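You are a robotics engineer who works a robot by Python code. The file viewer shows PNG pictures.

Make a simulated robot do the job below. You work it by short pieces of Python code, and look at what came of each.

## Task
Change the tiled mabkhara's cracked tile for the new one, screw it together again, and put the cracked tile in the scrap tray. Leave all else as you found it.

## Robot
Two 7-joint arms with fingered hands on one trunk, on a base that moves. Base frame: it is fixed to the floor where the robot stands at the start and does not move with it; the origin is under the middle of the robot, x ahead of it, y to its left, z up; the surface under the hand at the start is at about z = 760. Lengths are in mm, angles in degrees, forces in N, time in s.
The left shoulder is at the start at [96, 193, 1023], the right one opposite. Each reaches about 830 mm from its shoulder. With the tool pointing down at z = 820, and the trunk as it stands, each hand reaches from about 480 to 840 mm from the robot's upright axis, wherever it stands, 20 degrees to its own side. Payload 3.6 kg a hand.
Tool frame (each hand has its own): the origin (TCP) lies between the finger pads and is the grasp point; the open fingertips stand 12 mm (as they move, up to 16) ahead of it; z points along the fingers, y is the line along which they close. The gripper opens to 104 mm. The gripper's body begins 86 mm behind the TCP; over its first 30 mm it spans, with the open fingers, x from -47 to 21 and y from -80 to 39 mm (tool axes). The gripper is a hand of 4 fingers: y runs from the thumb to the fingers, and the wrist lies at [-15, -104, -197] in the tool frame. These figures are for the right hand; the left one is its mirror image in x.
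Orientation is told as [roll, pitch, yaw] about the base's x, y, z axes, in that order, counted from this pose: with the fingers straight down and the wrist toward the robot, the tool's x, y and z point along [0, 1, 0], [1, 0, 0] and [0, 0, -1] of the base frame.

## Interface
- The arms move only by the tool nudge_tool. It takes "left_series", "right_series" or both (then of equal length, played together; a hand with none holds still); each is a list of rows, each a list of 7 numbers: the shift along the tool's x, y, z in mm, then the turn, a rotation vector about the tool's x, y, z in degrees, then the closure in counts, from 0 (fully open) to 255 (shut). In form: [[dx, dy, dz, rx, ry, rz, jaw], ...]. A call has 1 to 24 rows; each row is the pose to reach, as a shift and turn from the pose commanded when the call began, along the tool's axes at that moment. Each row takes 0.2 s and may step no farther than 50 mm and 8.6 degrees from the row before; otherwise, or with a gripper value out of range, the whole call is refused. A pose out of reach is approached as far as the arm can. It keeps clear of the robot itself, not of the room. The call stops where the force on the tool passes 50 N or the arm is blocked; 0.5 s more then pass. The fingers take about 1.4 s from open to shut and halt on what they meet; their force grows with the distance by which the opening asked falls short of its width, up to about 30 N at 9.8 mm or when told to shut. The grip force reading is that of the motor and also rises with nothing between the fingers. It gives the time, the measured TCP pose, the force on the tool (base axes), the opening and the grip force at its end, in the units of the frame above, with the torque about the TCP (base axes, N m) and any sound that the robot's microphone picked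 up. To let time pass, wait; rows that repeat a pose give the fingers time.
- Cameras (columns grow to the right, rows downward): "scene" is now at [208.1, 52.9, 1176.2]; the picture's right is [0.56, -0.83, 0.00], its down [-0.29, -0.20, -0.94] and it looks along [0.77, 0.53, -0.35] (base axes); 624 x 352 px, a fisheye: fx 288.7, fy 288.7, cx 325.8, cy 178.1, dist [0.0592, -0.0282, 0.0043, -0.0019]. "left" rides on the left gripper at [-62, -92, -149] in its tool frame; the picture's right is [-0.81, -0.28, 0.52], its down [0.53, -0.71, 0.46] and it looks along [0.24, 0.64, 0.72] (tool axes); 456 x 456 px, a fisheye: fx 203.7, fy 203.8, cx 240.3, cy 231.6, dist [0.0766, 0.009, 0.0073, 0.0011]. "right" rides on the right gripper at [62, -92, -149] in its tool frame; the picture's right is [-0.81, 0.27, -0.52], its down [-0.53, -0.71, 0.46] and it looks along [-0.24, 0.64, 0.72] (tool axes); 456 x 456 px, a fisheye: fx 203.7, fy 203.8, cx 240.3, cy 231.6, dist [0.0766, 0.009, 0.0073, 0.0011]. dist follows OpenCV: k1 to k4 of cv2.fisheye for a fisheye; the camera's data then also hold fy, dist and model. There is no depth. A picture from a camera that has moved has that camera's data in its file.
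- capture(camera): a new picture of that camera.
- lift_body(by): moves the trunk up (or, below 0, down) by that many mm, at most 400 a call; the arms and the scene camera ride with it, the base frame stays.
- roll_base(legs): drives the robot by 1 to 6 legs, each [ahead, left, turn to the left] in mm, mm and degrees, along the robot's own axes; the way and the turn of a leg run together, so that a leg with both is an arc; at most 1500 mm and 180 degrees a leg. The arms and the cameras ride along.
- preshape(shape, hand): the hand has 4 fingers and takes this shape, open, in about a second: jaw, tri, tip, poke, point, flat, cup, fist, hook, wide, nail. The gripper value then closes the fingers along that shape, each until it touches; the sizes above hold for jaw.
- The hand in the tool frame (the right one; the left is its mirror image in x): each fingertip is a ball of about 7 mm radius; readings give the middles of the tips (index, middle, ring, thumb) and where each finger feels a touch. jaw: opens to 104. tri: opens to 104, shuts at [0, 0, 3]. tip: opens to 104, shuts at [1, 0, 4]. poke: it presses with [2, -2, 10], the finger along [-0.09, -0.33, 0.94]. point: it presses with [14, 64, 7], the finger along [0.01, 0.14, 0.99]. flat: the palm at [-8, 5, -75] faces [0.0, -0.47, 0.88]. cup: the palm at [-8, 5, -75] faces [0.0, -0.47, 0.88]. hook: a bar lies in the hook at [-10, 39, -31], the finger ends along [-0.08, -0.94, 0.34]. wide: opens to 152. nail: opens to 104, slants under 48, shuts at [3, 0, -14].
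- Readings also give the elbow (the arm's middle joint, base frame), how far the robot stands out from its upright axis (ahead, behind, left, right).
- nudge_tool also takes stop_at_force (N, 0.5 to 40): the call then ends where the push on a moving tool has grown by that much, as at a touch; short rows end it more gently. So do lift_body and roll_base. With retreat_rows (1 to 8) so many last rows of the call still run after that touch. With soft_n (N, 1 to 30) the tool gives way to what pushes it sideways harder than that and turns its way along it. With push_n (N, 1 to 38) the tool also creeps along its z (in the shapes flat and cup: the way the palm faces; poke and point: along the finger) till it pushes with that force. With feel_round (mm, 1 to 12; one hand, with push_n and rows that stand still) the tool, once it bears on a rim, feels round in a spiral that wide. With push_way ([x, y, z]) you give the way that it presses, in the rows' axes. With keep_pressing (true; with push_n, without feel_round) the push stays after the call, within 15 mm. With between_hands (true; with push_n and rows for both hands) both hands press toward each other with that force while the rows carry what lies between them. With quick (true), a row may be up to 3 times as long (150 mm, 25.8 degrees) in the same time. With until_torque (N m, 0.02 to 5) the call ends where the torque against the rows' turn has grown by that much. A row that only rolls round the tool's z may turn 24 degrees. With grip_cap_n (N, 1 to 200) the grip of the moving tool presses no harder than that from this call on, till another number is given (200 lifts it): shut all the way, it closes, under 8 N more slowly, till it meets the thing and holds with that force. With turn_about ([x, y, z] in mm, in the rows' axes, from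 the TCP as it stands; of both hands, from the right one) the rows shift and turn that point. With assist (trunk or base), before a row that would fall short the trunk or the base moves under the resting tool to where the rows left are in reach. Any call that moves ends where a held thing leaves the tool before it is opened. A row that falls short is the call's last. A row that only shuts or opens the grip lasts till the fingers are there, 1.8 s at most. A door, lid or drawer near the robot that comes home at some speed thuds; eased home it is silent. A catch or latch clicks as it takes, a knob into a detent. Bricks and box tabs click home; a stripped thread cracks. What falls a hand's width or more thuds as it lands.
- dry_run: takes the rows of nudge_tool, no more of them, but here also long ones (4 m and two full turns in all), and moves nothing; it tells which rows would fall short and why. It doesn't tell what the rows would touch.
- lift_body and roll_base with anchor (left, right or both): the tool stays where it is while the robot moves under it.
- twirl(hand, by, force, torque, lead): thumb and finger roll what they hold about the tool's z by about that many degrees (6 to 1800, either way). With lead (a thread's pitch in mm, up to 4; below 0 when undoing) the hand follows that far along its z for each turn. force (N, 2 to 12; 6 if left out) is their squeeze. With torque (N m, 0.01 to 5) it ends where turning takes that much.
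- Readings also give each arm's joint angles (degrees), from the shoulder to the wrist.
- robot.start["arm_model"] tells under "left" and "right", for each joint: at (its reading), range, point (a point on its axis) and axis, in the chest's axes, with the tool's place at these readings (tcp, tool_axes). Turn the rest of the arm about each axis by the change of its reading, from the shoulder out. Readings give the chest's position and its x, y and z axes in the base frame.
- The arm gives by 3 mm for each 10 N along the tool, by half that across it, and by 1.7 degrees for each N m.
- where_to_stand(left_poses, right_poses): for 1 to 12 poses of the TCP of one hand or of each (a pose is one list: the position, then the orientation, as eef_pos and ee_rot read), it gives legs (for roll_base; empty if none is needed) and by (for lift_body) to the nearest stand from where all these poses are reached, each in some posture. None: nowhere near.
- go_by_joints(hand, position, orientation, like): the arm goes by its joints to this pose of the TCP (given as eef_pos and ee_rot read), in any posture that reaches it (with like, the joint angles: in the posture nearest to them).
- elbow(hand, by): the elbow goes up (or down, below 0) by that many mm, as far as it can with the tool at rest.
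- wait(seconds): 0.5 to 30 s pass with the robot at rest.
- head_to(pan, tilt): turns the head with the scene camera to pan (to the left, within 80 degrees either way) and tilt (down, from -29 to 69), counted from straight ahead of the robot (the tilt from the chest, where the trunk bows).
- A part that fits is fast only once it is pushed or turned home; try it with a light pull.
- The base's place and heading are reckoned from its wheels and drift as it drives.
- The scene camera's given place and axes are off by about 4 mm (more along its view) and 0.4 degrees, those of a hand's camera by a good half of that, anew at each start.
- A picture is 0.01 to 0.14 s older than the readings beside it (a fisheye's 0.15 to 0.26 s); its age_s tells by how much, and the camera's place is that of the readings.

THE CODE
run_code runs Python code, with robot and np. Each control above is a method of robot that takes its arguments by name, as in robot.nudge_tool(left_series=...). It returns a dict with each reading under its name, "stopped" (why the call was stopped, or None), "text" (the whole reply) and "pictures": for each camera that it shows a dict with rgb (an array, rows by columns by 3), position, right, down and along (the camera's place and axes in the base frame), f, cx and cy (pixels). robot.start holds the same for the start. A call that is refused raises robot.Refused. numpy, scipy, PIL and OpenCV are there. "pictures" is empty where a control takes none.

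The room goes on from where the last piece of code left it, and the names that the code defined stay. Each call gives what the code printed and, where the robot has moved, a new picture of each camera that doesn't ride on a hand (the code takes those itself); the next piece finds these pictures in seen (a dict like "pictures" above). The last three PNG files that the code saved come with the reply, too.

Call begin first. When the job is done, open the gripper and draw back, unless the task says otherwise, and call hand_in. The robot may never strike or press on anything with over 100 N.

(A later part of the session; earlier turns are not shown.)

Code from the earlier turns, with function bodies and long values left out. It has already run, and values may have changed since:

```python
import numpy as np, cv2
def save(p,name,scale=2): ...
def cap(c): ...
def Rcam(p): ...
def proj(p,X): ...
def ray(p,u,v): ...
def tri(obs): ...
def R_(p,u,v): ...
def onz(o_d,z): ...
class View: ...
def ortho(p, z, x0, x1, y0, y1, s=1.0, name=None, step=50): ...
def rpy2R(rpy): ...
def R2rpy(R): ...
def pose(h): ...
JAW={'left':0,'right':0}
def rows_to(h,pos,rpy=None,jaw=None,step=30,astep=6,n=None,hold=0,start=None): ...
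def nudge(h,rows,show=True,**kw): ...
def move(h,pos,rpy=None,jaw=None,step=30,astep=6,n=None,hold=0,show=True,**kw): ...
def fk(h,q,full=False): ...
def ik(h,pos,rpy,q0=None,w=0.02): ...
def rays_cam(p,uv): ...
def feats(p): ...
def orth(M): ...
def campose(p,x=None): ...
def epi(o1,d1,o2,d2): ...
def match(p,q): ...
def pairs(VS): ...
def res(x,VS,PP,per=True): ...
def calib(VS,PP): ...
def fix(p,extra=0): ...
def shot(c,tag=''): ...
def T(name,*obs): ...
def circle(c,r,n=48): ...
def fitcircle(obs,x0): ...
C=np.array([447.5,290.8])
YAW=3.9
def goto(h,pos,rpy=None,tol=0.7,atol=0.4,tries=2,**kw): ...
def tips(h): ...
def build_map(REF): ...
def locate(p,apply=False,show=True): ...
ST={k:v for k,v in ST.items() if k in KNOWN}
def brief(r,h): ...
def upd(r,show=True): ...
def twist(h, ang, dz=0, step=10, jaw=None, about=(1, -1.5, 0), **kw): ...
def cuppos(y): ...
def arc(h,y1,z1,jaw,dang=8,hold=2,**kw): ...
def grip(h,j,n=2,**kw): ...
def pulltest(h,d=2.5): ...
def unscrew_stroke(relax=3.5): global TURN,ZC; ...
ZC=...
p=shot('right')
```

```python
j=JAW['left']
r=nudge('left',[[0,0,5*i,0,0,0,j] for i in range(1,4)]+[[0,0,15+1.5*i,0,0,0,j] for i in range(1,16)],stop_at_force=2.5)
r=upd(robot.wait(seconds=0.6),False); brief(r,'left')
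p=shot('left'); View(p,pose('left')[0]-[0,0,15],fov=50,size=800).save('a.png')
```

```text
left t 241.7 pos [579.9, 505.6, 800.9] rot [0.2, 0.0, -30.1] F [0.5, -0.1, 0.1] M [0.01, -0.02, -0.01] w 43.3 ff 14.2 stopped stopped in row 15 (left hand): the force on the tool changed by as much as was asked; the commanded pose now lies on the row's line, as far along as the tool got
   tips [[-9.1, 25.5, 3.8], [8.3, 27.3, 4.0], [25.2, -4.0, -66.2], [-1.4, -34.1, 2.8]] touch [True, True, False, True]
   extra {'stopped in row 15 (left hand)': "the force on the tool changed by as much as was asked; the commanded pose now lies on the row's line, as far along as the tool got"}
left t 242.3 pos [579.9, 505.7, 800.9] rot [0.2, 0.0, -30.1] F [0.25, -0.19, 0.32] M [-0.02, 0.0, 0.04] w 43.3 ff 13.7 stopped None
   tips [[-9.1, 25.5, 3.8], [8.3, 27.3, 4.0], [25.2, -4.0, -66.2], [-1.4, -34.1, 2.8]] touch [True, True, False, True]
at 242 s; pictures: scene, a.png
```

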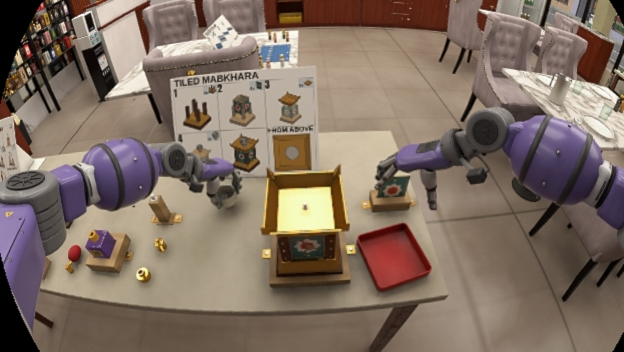

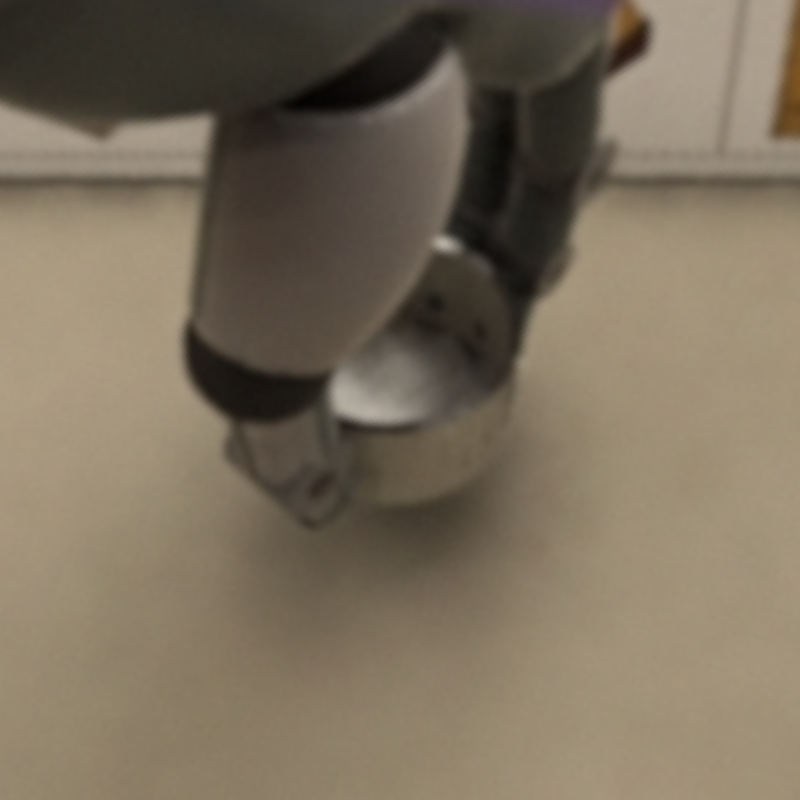

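```python
CUP_TABLE=dict(ST)
r=nudge('left',[[0,0,0,0,0,0,j] for j in (150,140,130,120,110,100,85,70,60)])
p=shot('left'); View(p,pose('left')[0]-[0,0,15],fov=50,size=800).save('a.png')
r=nudge('left',[[0,0,-d,0,0,0,60] for d in (8,16,30,50,75,100)])
p=shot('scene'); View(p,[580,505,790],fov=25,size=800).save('b.png')
```

```text
left t 245.4 pos [579.8, 505.7, 800.9] rot [0.2, 0.0, -30.1] F [0.08, -0.09, 0.15] M [-0.01, 0.0, 0.0] w 79.8 ff 0.1 stopped None
left t 247.1 pos [579.1, 504.2, 900.9] rot [0.1, 0.0, -30.0] F [0.2, 0.8, -0.3] M [0.0, 0.02, -0.01] w 79.9 ff 0.1 stopped None
at 247 s; pictures: scene, a.png, b.png
```

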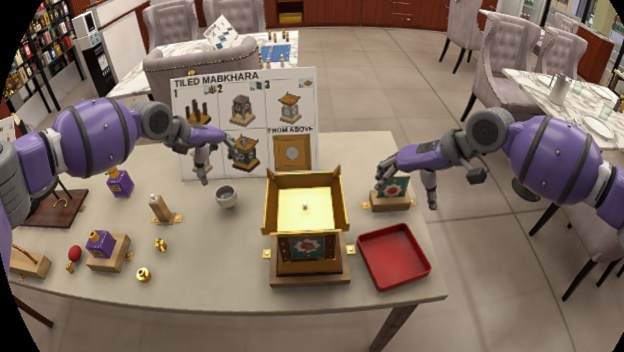

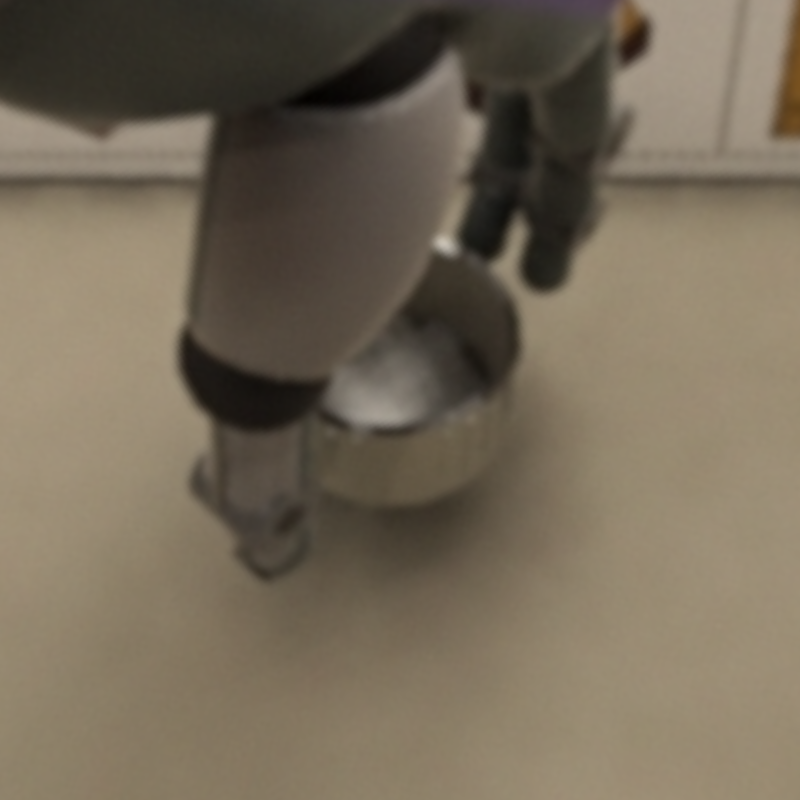

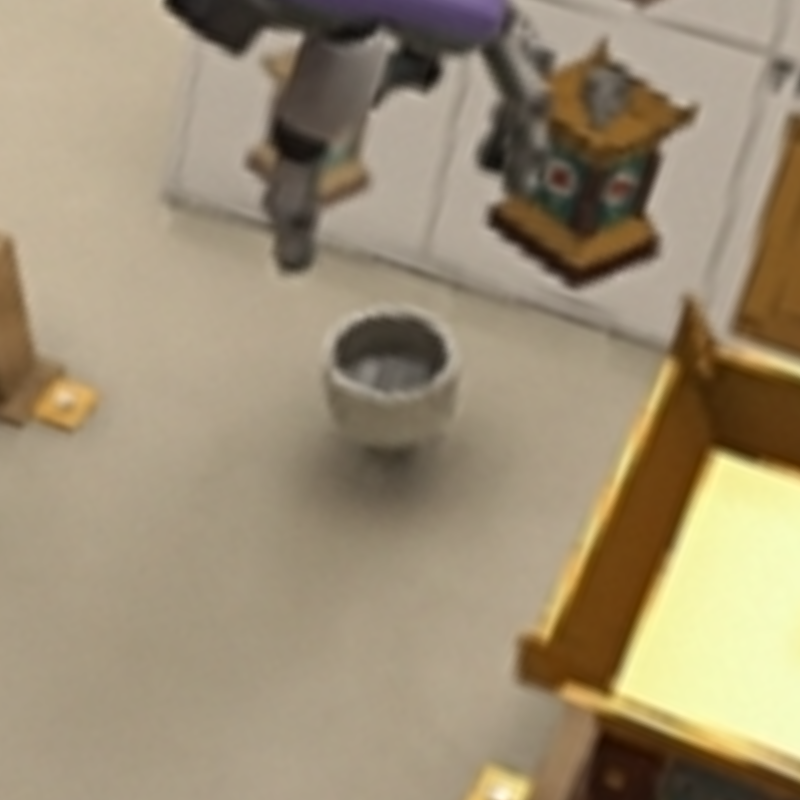

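```python
move('left',[470,470,1060],[0,0,-86],step=30)
r=upd(robot.preshape(shape='wide',hand='left'),False); JAW['left']=0; print(r['left_fingertips'],r['left_gripper_width'])
for j in (25,45,65):
    r=grip('left',j,2,show=False); print(j,r['left_fingertips'],r['left_gripper_width'])
grip('left',0,2,show=False)
def M(u,v,z,c=None,yaw=None):
    c=C if c is None else c; a=np.radians(YAW if yaw is None else yaw)
    return np.array([c[0]+u*np.cos(a)-v*np.sin(a),c[1]+u*np.sin(a)+v*np.cos(a),z])
def Minv(P):
    a=np.radians(YAW); d=np.array(P[:2])-C; return np.array([d[0]*np.cos(a)+d[1]*np.sin(a),-d[0]*np.sin(a)+d[1]*np.cos(a),P[2]])
def sq(hw,z,c=None,yaw=None): return np.array([M(u*hw,v*hw,z,c,yaw) for u,v in [(1,1),(1,-1),(-1,-1),(-1,1),(1,1)]])
p=shot('right'); locate(p,True); pr1=p
v1=View(p,[*C,890],fov=52,size=1000).save('a.png',lines=[sq(66,948),sq(50,921),sq(55,909),circle([*C,934],4)])
p=shot('scene'); locate(p,True)
v2=View(p,[*C,890],fov=28,size=1000).save('b.png',lines=[sq(66,948),sq(50,921),sq(55,909),circle([*C,934],4)])
```

```text
left t 249.5 pos [469.2, 470.4, 1058.3] rot [0.2, 0.3, -86.4] F [0.0, -0.3, 0.4] M [0.0, -0.01, 0.02] w 79.9 ff 0.0 stopped None
[[-6.5, 82.6, -13.0], [11.1, 81.8, -12.0], [28.3, 79.0, -14.5], [1.2, -83.2, -14.5]] 151.3
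25 [[-5.6, 72.8, -7.4], [11.8, 75.7, -7.2], [28.3, 75.4, -10.3], [-0.5, -74.9, -7.0]] 139.4
45 [[-6.2, 68.0, -2.5], [10.9, 69.1, -3.0], [27.3, 70.0, -7.2], [-0.2, -69.7, -4.3]] 126.2
65 [[-6.1, 63.0, -0.2], [10.6, 63.3, 1.0], [26.7, 64.1, -2.6], [0.6, -64.1, -1.7]] 114.7
right n 500 inl 351 near 163 med 0.48 dpos [0.4 1.8 0.5] drot [0.01, 0.04, -0.01] true-read TCP [0.3 1.8 0.5]
scene n 311 inl 257 near 181 med 0.23 dpos [-0.   0.1  0. ] drot [-0.01, -0.01, -0.1] true-read TCP None
at 255 s; pictures: scene, a.png, b.png
```

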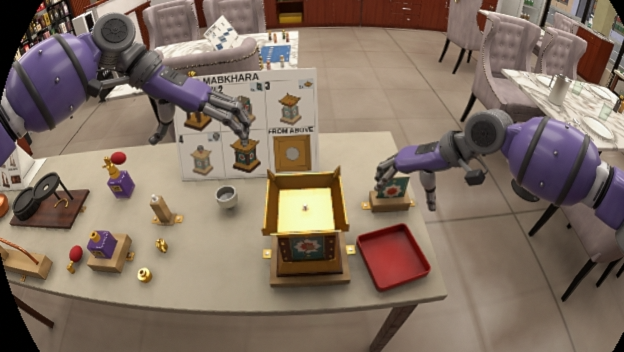

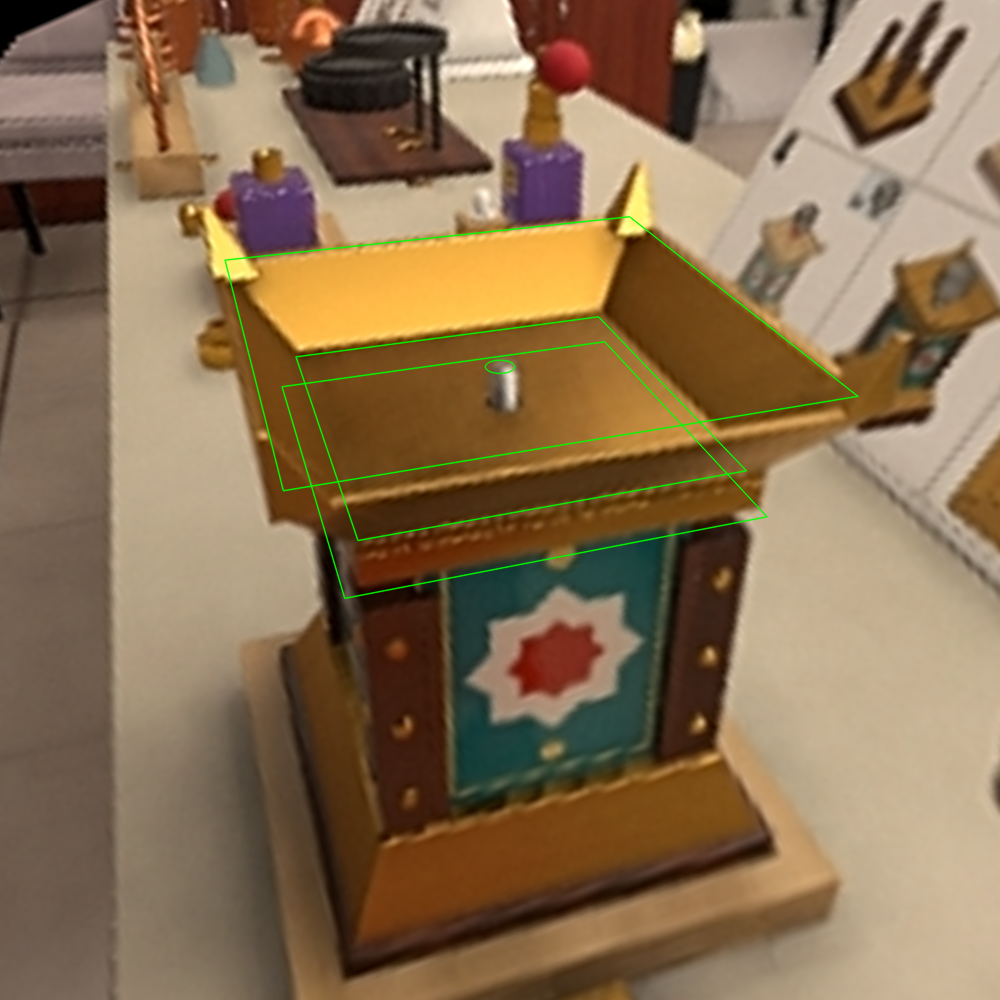

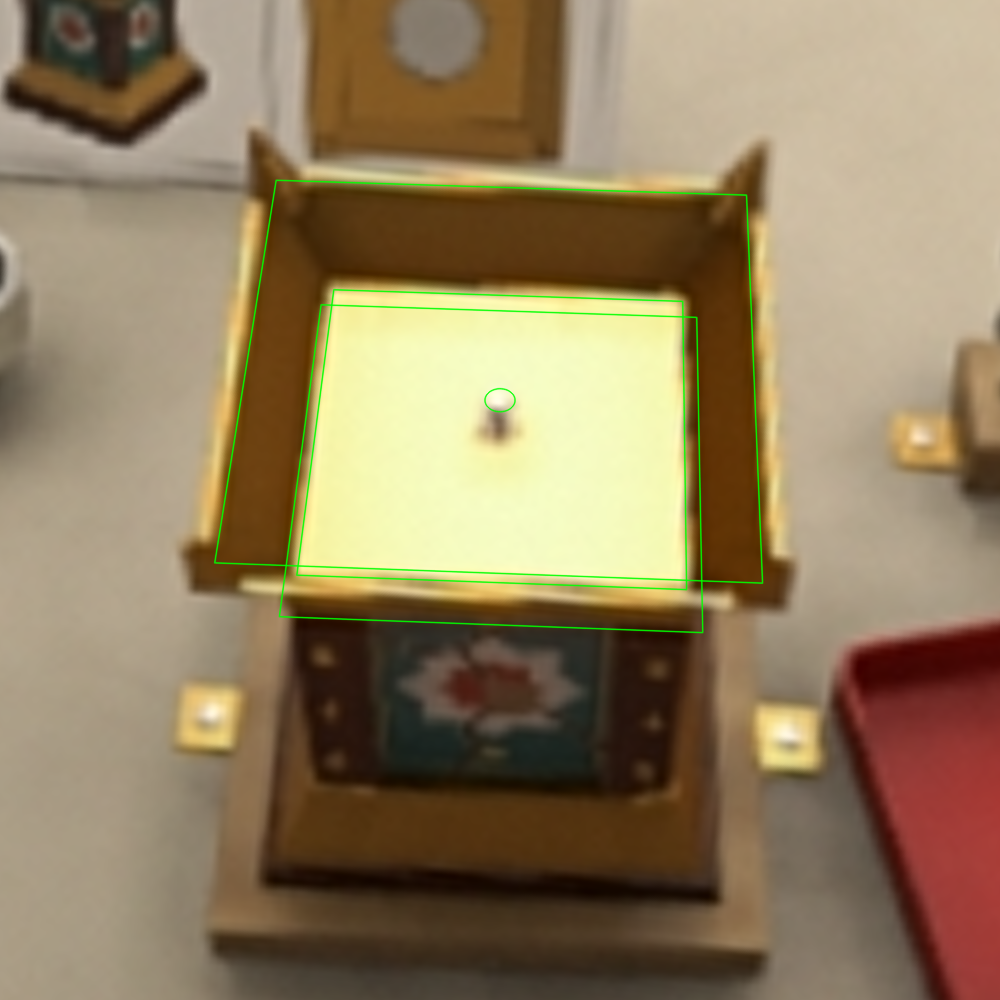

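```python
move('left',[447,400,1030],[0,0,-86],step=30,jaw=20,hold=2)
print(ST['left_fingertips'],ST['left_gripper_width'])
p=shot('scene'); View(p,pose('left')[0]+[0,0,30],fov=40,size=1000).save('a.png',pts=tips('left'))
p=shot('left'); View(p,pose('left')[0]+[0,0,20],fov=90,size=900).save('b.png',pts=tips('left'))
v1=View(pr1,[*C,890],fov=52,size=1000).save('c.png',lines=[sq(70.5,946),sq(53,911),sq(53,921)])
```

```text
left t 256.6 pos [448.0, 399.3, 1031.8] rot [0.2, -0.1, -86.2] F [0.11, 0.04, -0.03] M [-0.01, 0.01, 0.0] w 140.4 ff 0.1 stopped None
[[-6.4, 75.8, -8.2], [10.7, 76.7, -9.1], [27.0, 77.6, -12.0], [0.0, -77.9, -9.1]] 140.4
at 257 s; pictures: scene, a.png, b.png, c.png
```

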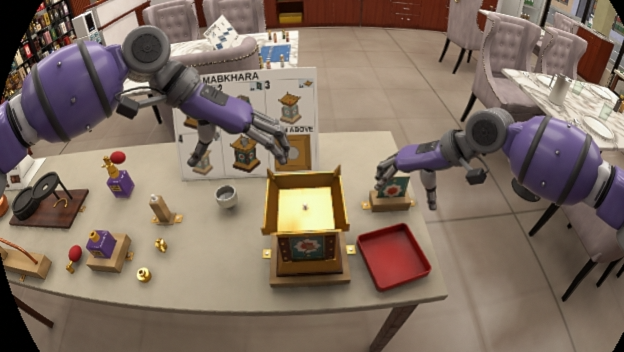

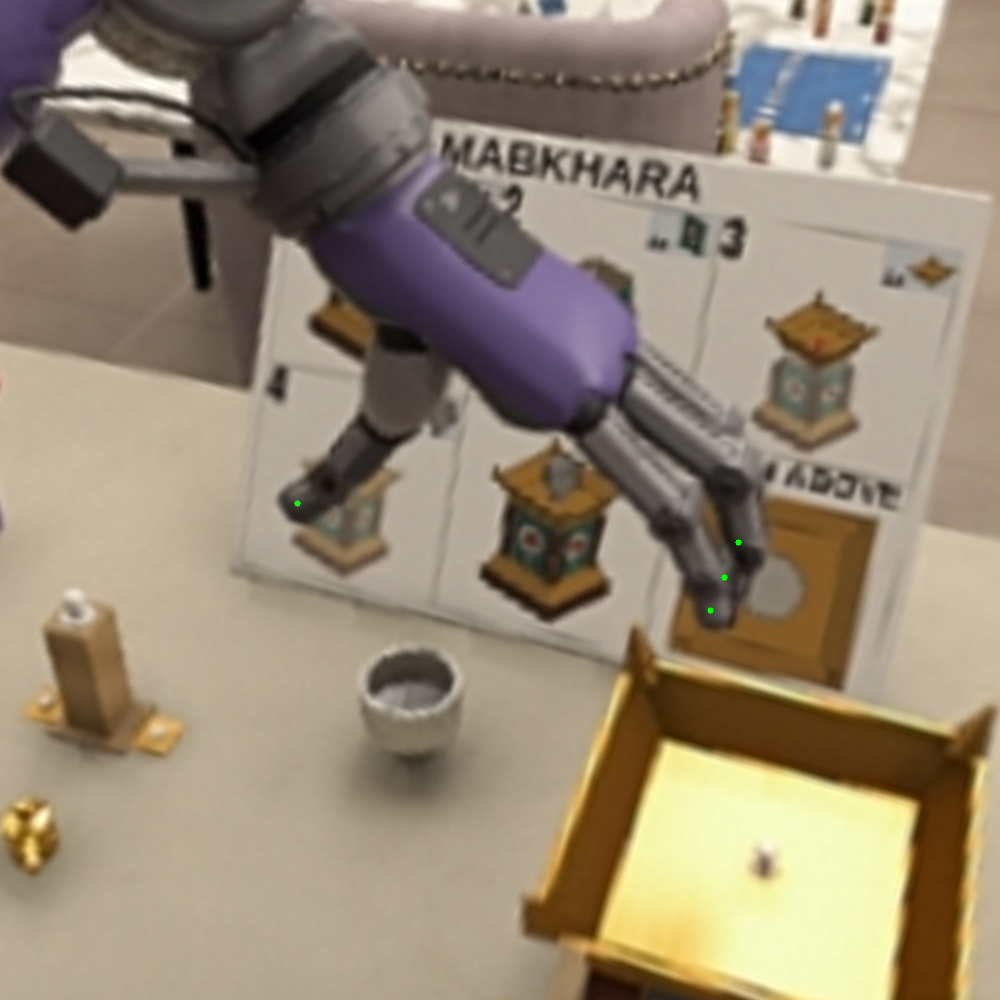

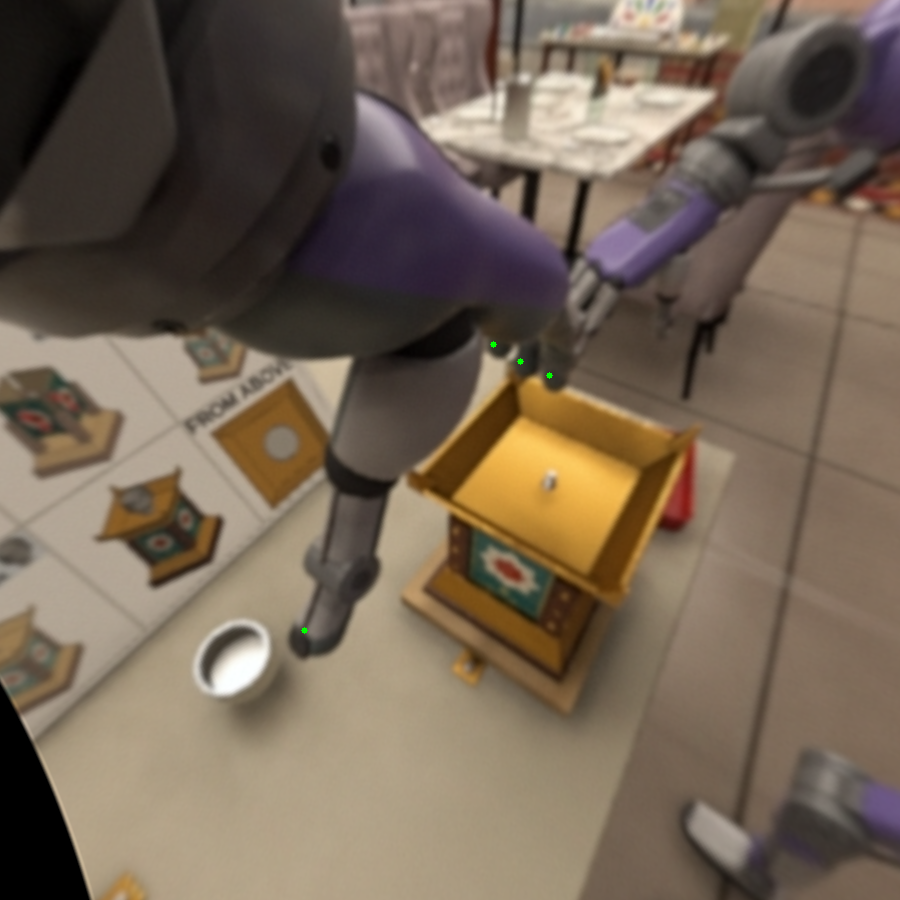

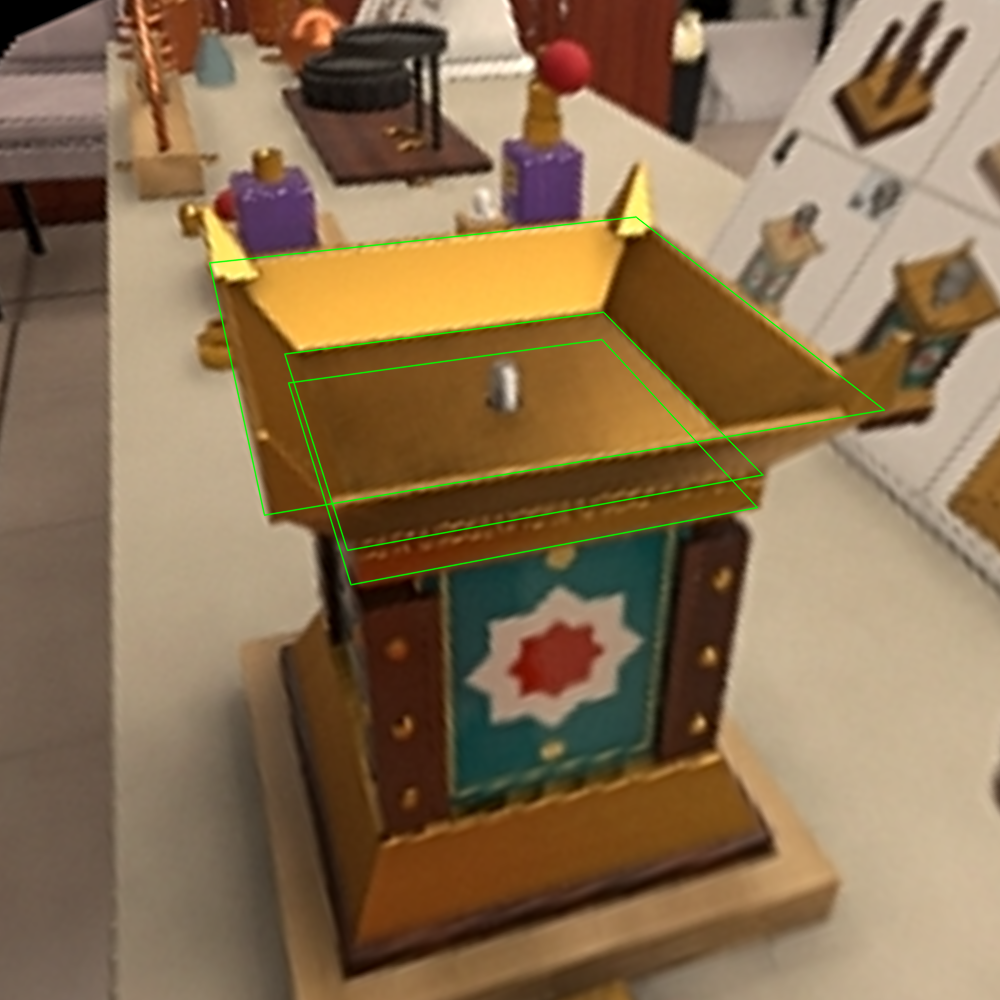

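```python
r=upd(robot.preshape(shape='tri',hand='left'),False); JAW['left']=0
move('left',[400,330,1060],[0,-35,-86],step=30,jaw=240,hold=6)
print(ST['left_fingertips'],ST['left_gripper_width'],ST['left_joint angles'])
p=shot('scene'); P,Rr=pose('left')
View(p,P-Rr[:,2]*30,fov=30,size=900).save('a.png',pts=tips('left'),lines=[[P+Rr[:,2]*15,P-Rr[:,2]*70]])
goto('right',[450,100,980],[0,-25,65],tries=0)
p=shot('right'); View(p,P-Rr[:,2]*30,fov=45,size=900).save('b.png',pts=tips('left'),lines=[[P+Rr[:,2]*15,P-Rr[:,2]*70]])
```

```text
left t 260.3 pos [398.9, 331.5, 1061.5] rot [-0.5, -34.9, -85.5] F [0.12, -0.23, 0.14] M [-0.01, 0.03, 0.03] w 6.0 ff 0.1 stopped None
[[-9.2, 9.8, 3.6], [9.3, 10.7, 4.7], [24.9, -7.0, -55.5], [-0.5, -10.6, 3.4]] 6.0 [95.9, 61.5, -77.9, 106.2, 146.1, -45.0, -72.0]
right t 261.9 pos [449.9, 98.8, 981.9] rot [-0.4, -25.0, 65.0] F [-1.8, -0.6, -0.4] M [0.01, 0.02, -0.01] w 103.9 ff 0.1 stopped None
at 262 s; pictures: scene, a.png, b.png
```

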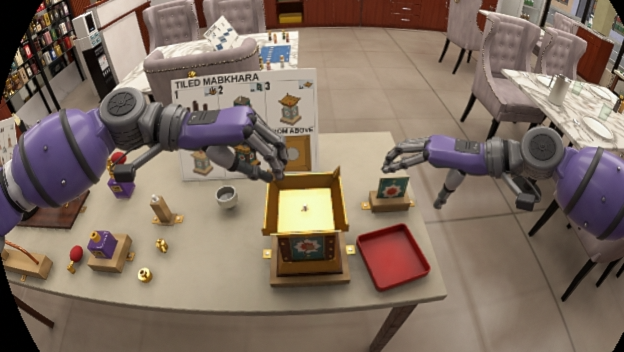

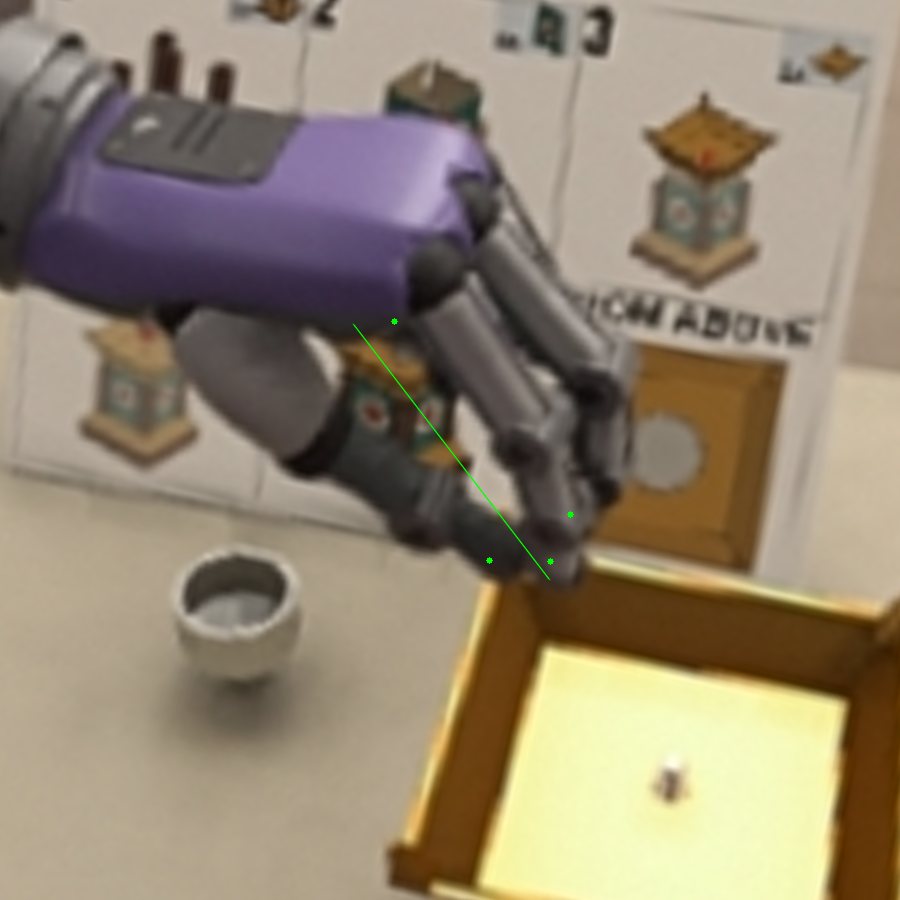

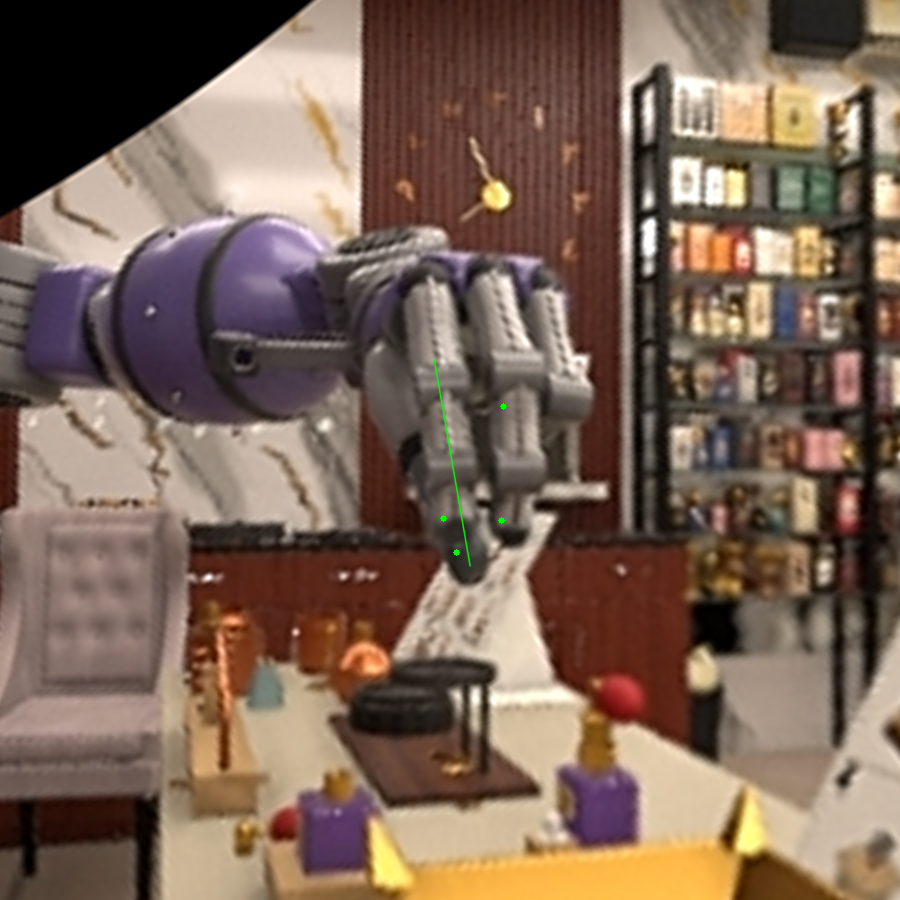

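```python
goto('right',[490,90,960],[0,-45,70],tries=0)
goto('right',[495,120,890],[0,-45,70],tries=0)
RC=[0,-52,YAW-90]; zt=rpy2R(RC)[:,2]; G=M(0,64.2,936.5)
move('left',[440,420,1060],[0,-45,-86],jaw=180)
goto('left',G-zt*45,RC,tries=1,step=20)
upd(robot.wait(seconds=0.5),False); print(ST['left_joint angles'],ST['right_joint angles'],ST['left_fingertips'],ST['left_gripper_width'])
p=shot('right'); locate(p,True); View(p,M(0,30,930),fov=40,size=900).save('a.png',pts=tips('left'),lines=[sq(70.5,946)])
p=shot('scene'); locate(p,True); View(p,M(0,60,940),fov=24,size=900).save('b.png',pts=tips('left'),lines=[sq(70.5,946)])
p=shot('left'); locate(p); View(p,M(0,40,930),fov=70,size=900).save('c.png',pts=tips('left'),lines=[sq(70.5,946),sq(53,911),circle([*C,934],4)])
```

```text
right t 263.3 pos [489.9, 90.5, 958.2] rot [0.7, -45.3, 69.6] F [1.2, -0.9, -0.4] M [-0.01, 0.01, -0.03] w 103.9 ff 0.1 stopped None
right t 264.5 pos [496.2, 119.5, 890.5] rot [0.5, -44.7, 69.9] F [0.3, -0.2, -0.1] M [0.0, 0.01, 0.01] w 103.9 ff 0.0 stopped None
left t 265.8 pos [441.6, 420.9, 1058.2] rot [0.2, -45.1, -86.0] F [-0.4, -0.7, 0.2] M [0.01, 0.0, 0.02] w 31.5 ff 0.2 stopped None
left t 267.9 pos [440.1, 391.3, 963.7] rot [-0.2, -51.9, -85.9] F [0.3, 0.0, -0.2] M [0.03, 0.03, -0.01] w 31.5 ff 0.0 stopped None
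[59.0, 45.7, -40.0, 74.8, 145.7, -72.1, -94.4] [56.5, 42.4, -42.4, 70.8, 140.6, -54.4, -97.5] [[-8.4, 21.3, 4.2], [9.1, 22.9, 3.6], [24.9, -7.0, -55.5], [-0.2, -23.8, 3.1]] 31.5
right n 73 inl 46 near 19 med 0.59 dpos [ 0.8  3.5 -0.2] drot [0.05, 0.28, -0.08] true-read TCP [ 0.8  3.4 -0.7]
scene n 388 inl 316 near 216 med 0.24 dpos [-0.  -0.4  0. ] drot [-0.0, -0.01, -0.07] true-read TCP None
left n 32 inl 22 near 22 med 0.44 dpos [-0.6 -0.3  8.3] drot [0.36, 1.1, 0.38] true-read TCP [0.1 0.4 5.8]
at 268 s; pictures: scene, a.png, b.png, c.png
```

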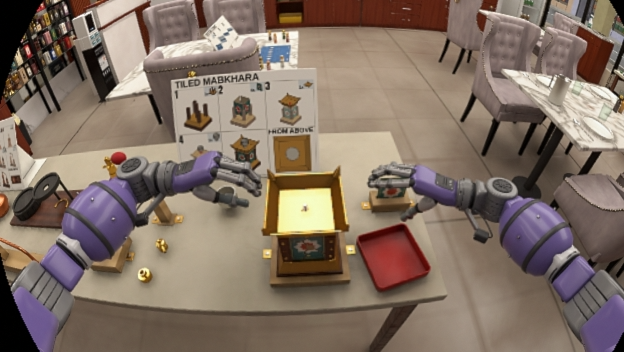

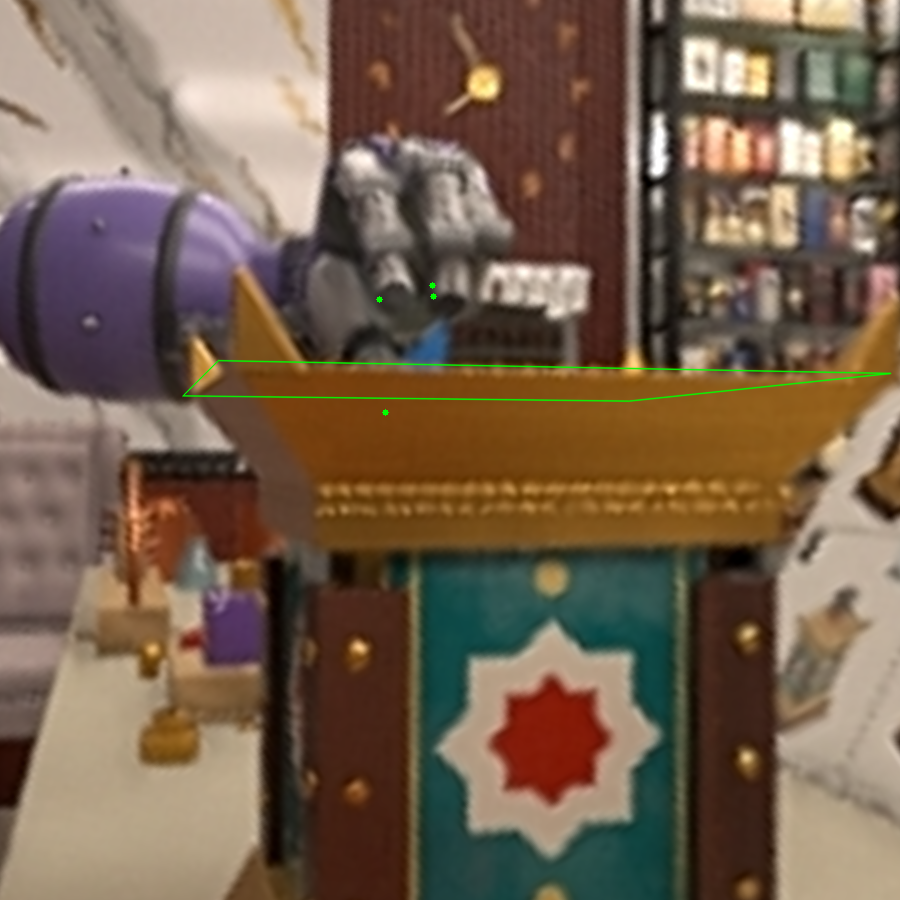

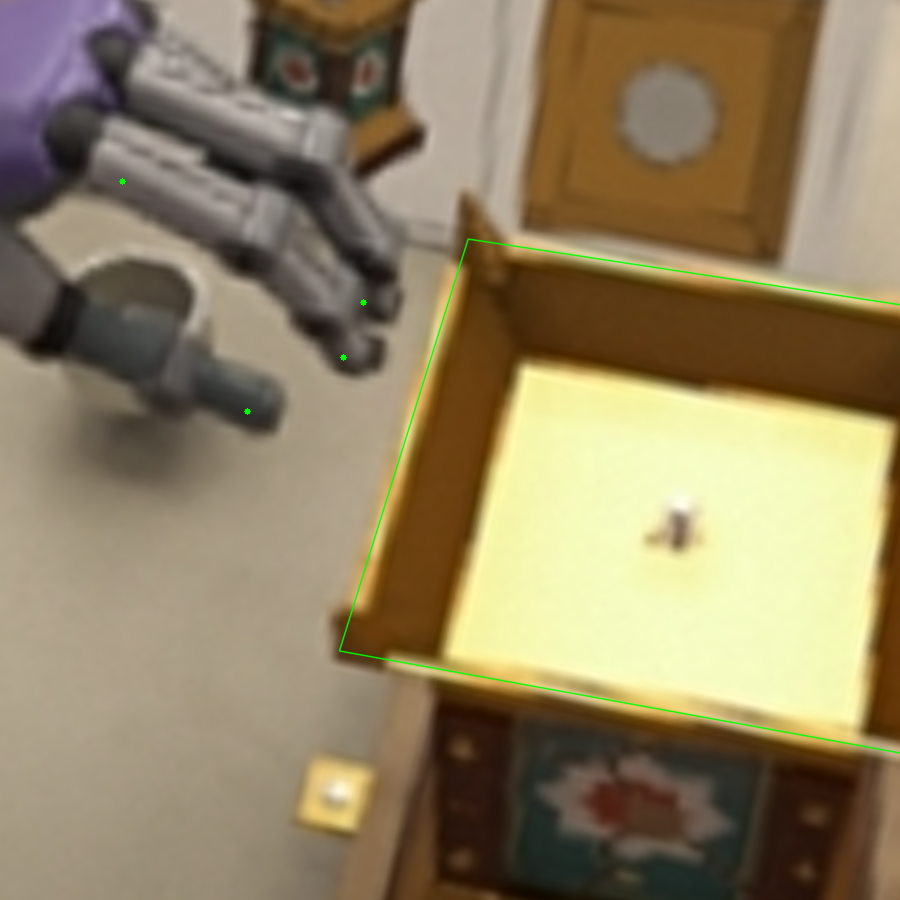

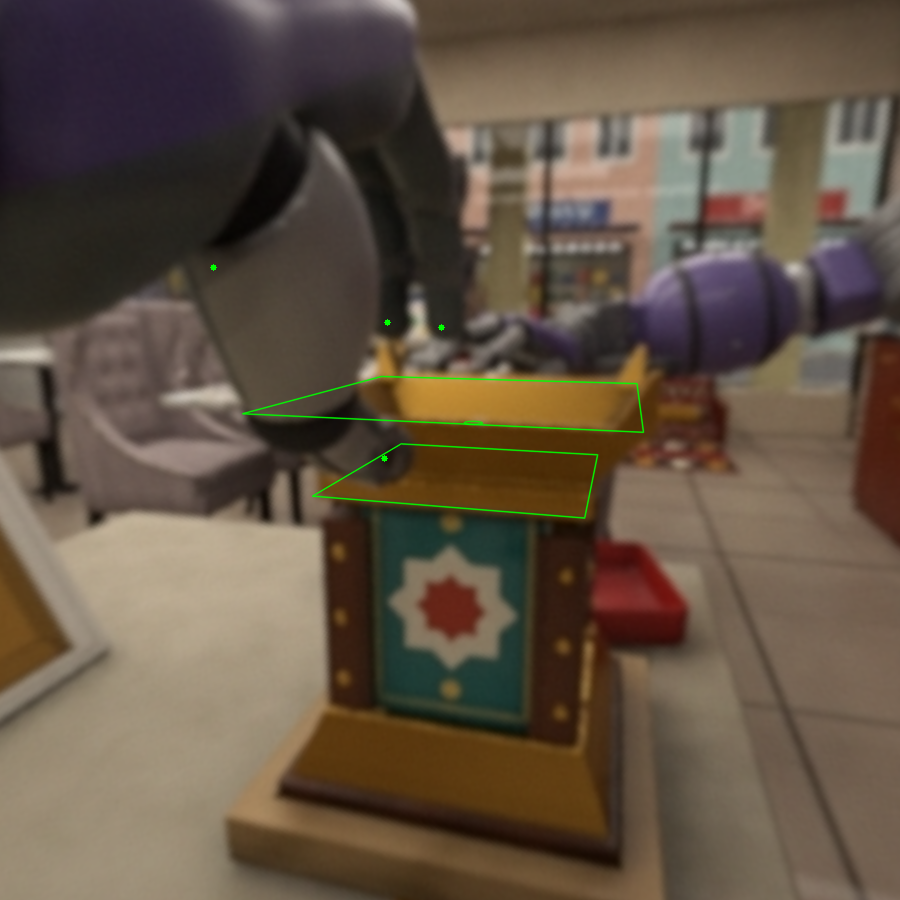

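```python
G2=G+np.array([-3.5,2.5,-1.5])
move('left',G2-zt*35,RC,n=2)
r=move('left',G2,RC,step=4,hold=2,stop_at_force=3)
print(ST['left_fingertips'])
p=shot('scene'); locate(p,True); View(p,M(0,50,935),fov=18,size=900).save('b.png',pts=tips('left'))
p=shot('left'); View(p,M(0,50,930),fov=55,size=900).save('c.png',pts=tips('left'))
p=shot('right'); CR_ON=p; View(p,M(0,0,930),fov=40,size=900).save('a.png')
```

```text
left t 269.0 pos [438.0, 385.5, 957.7] rot [0.4, -52.0, -86.7] F [0.1, 0.9, -0.1] M [-0.02, -0.02, 0.01] w 31.5 ff 0.1 stopped None
left t 271.6 pos [440.5, 355.9, 933.5] rot [0.3, -51.8, -86.1] F [-0.2, -0.11, 0.18] M [-0.02, 0.02, 0.01] w 31.5 ff 0.0 stopped None
[[-8.4, 21.3, 4.2], [9.1, 22.9, 3.6], [24.9, -7.0, -55.5], [-0.2, -23.8, 3.1]]
scene n 402 inl 323 near 217 med 0.24 dpos [ 0.  -0.3  0.3] drot [-0.0, 0.0, -0.09] true-read TCP None
at 272 s; pictures: scene, b.png, c.png, a.png
```

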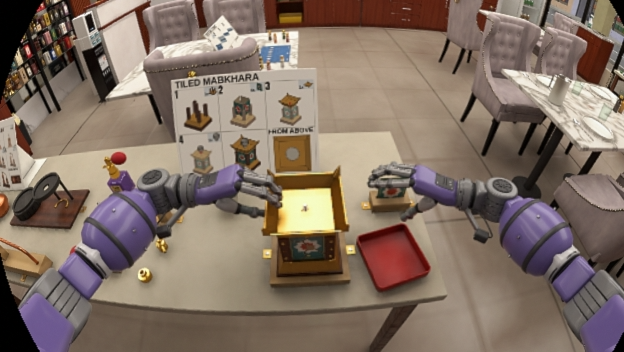

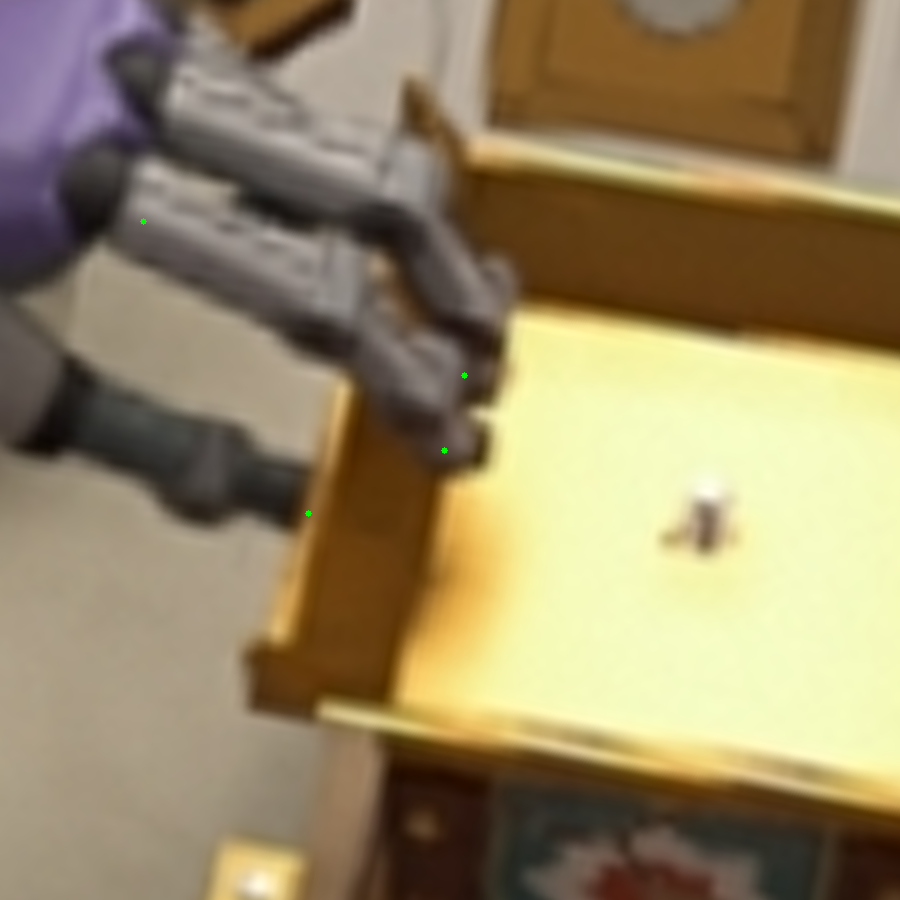

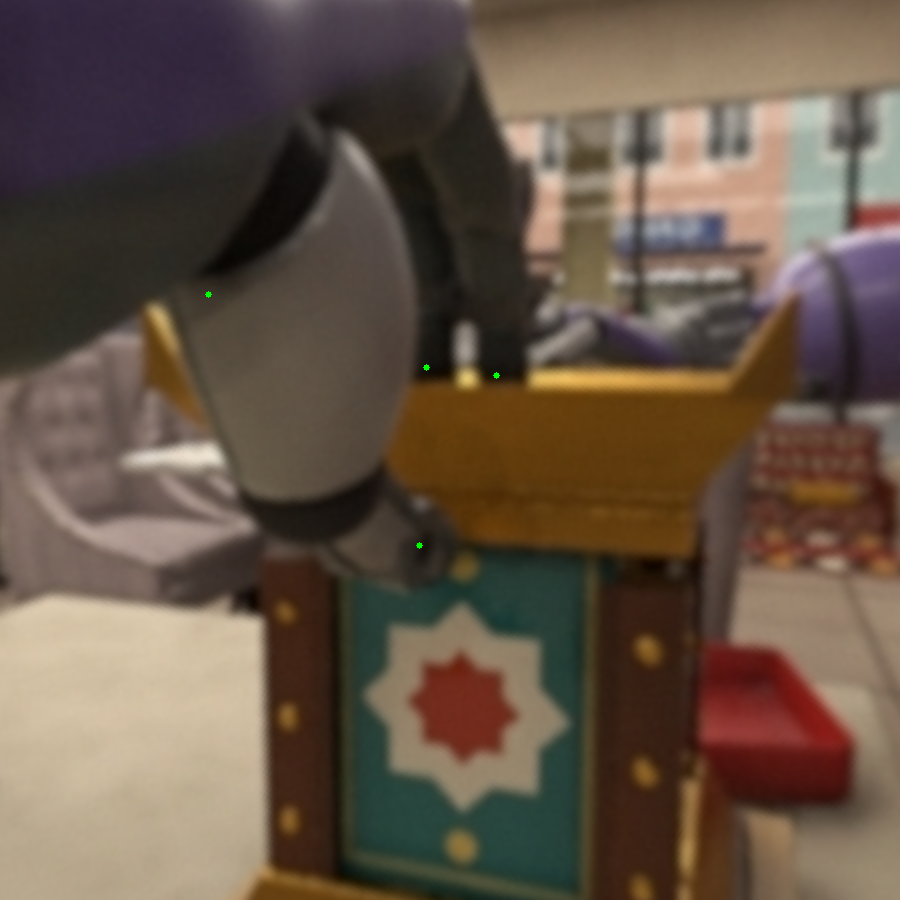

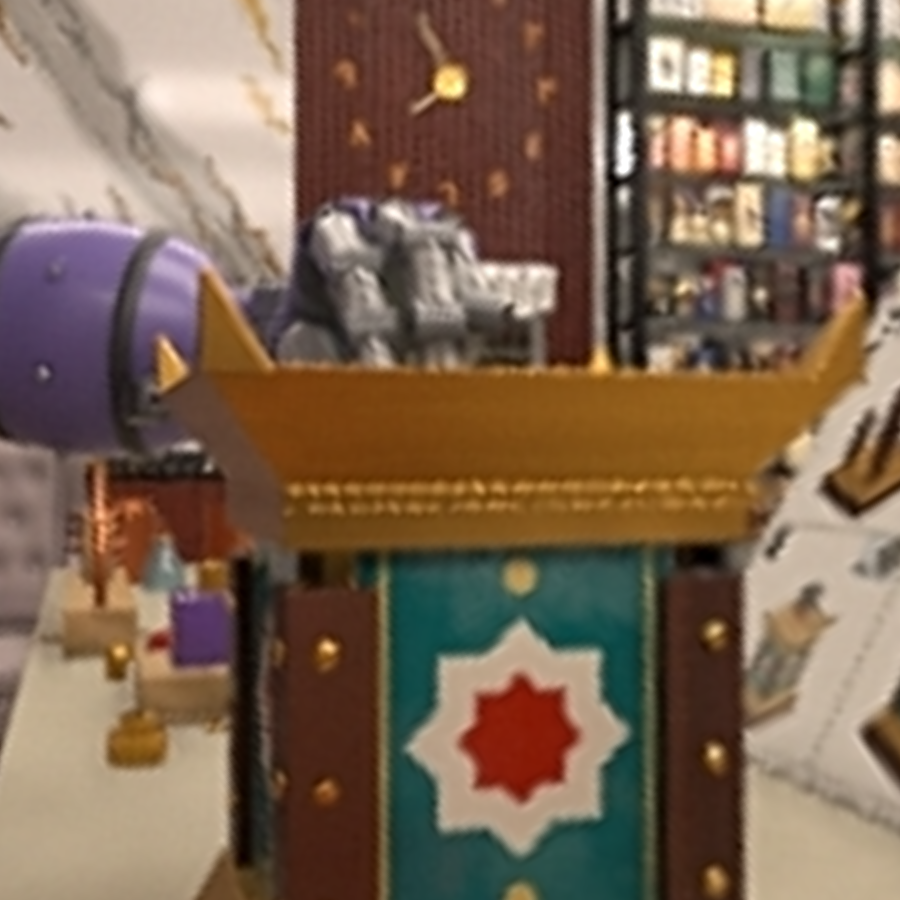

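```python
for j in (205,220,232,243):
    r=grip('left',j,3,grip_cap_n=200)
    print('   ',r['left_fingertips'],r.get('left_touch'))
p=shot('right'); View(p,M(0,0,930),fov=40,size=900).save('a.png')
p=shot('scene'); View(p,M(0,50,935),fov=18,size=900).save('b.png')
```

```text
left t 272.9 pos [440.5, 355.9, 933.6] rot [0.3, -52.0, -86.2] F [-0.25, 0.22, -0.22] M [0.0, 0.0, -0.01] w 17.7 ff 0.0 stopped None
    [[-8.8, 16.3, 4.7], [8.6, 17.1, 4.1], [24.7, -6.8, -55.1], [-0.5, -18.1, 3.0]] None
left t 274.1 pos [440.5, 355.9, 933.6] rot [0.3, -52.0, -86.2] F [0.02, 0.03, 0.04] M [0.01, 0.03, -0.02] w 14.9 ff 0.0 stopped None
    [[-9.1, 13.6, 4.4], [9.0, 14.2, 4.3], [24.7, -6.8, -55.1], [0.3, -14.6, 3.0]] None
left t 275.6 pos [440.5, 355.9, 933.6] rot [0.3, -52.0, -86.2] F [0.04, 0.02, 0.16] M [0.0, 0.0, -0.02] w 9.0 ff 0.0 stopped None
    [[-8.2, 11.1, 4.3], [9.5, 12.6, 4.5], [26.3, -6.7, -56.2], [-0.1, -11.7, 3.4]] None
left t 276.7 pos [440.3, 355.8, 933.7] rot [0.3, -52.0, -86.2] F [0.0, -0.35, 0.02] M [0.01, 0.0, 0.01] w 6.3 ff 8.1 stopped None
   tips [[-7.9, 7.8, 2.5], [8.4, 8.0, 2.3], [25.8, -7.4, -61.2], [-0.4, -5.1, 1.4]] touch [True, True, False, True]
    [[-7.9, 7.8, 2.5], [8.4, 8.0, 2.3], [25.8, -7.4, -61.2], [-0.4, -5.1, 1.4]] [[-7.3, 2.7, 1.8], [9.2, 3.0, 1.0], None, [-0.1, 0.5, 3.3]]
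at 277 s; pictures: scene, a.png, b.png
```

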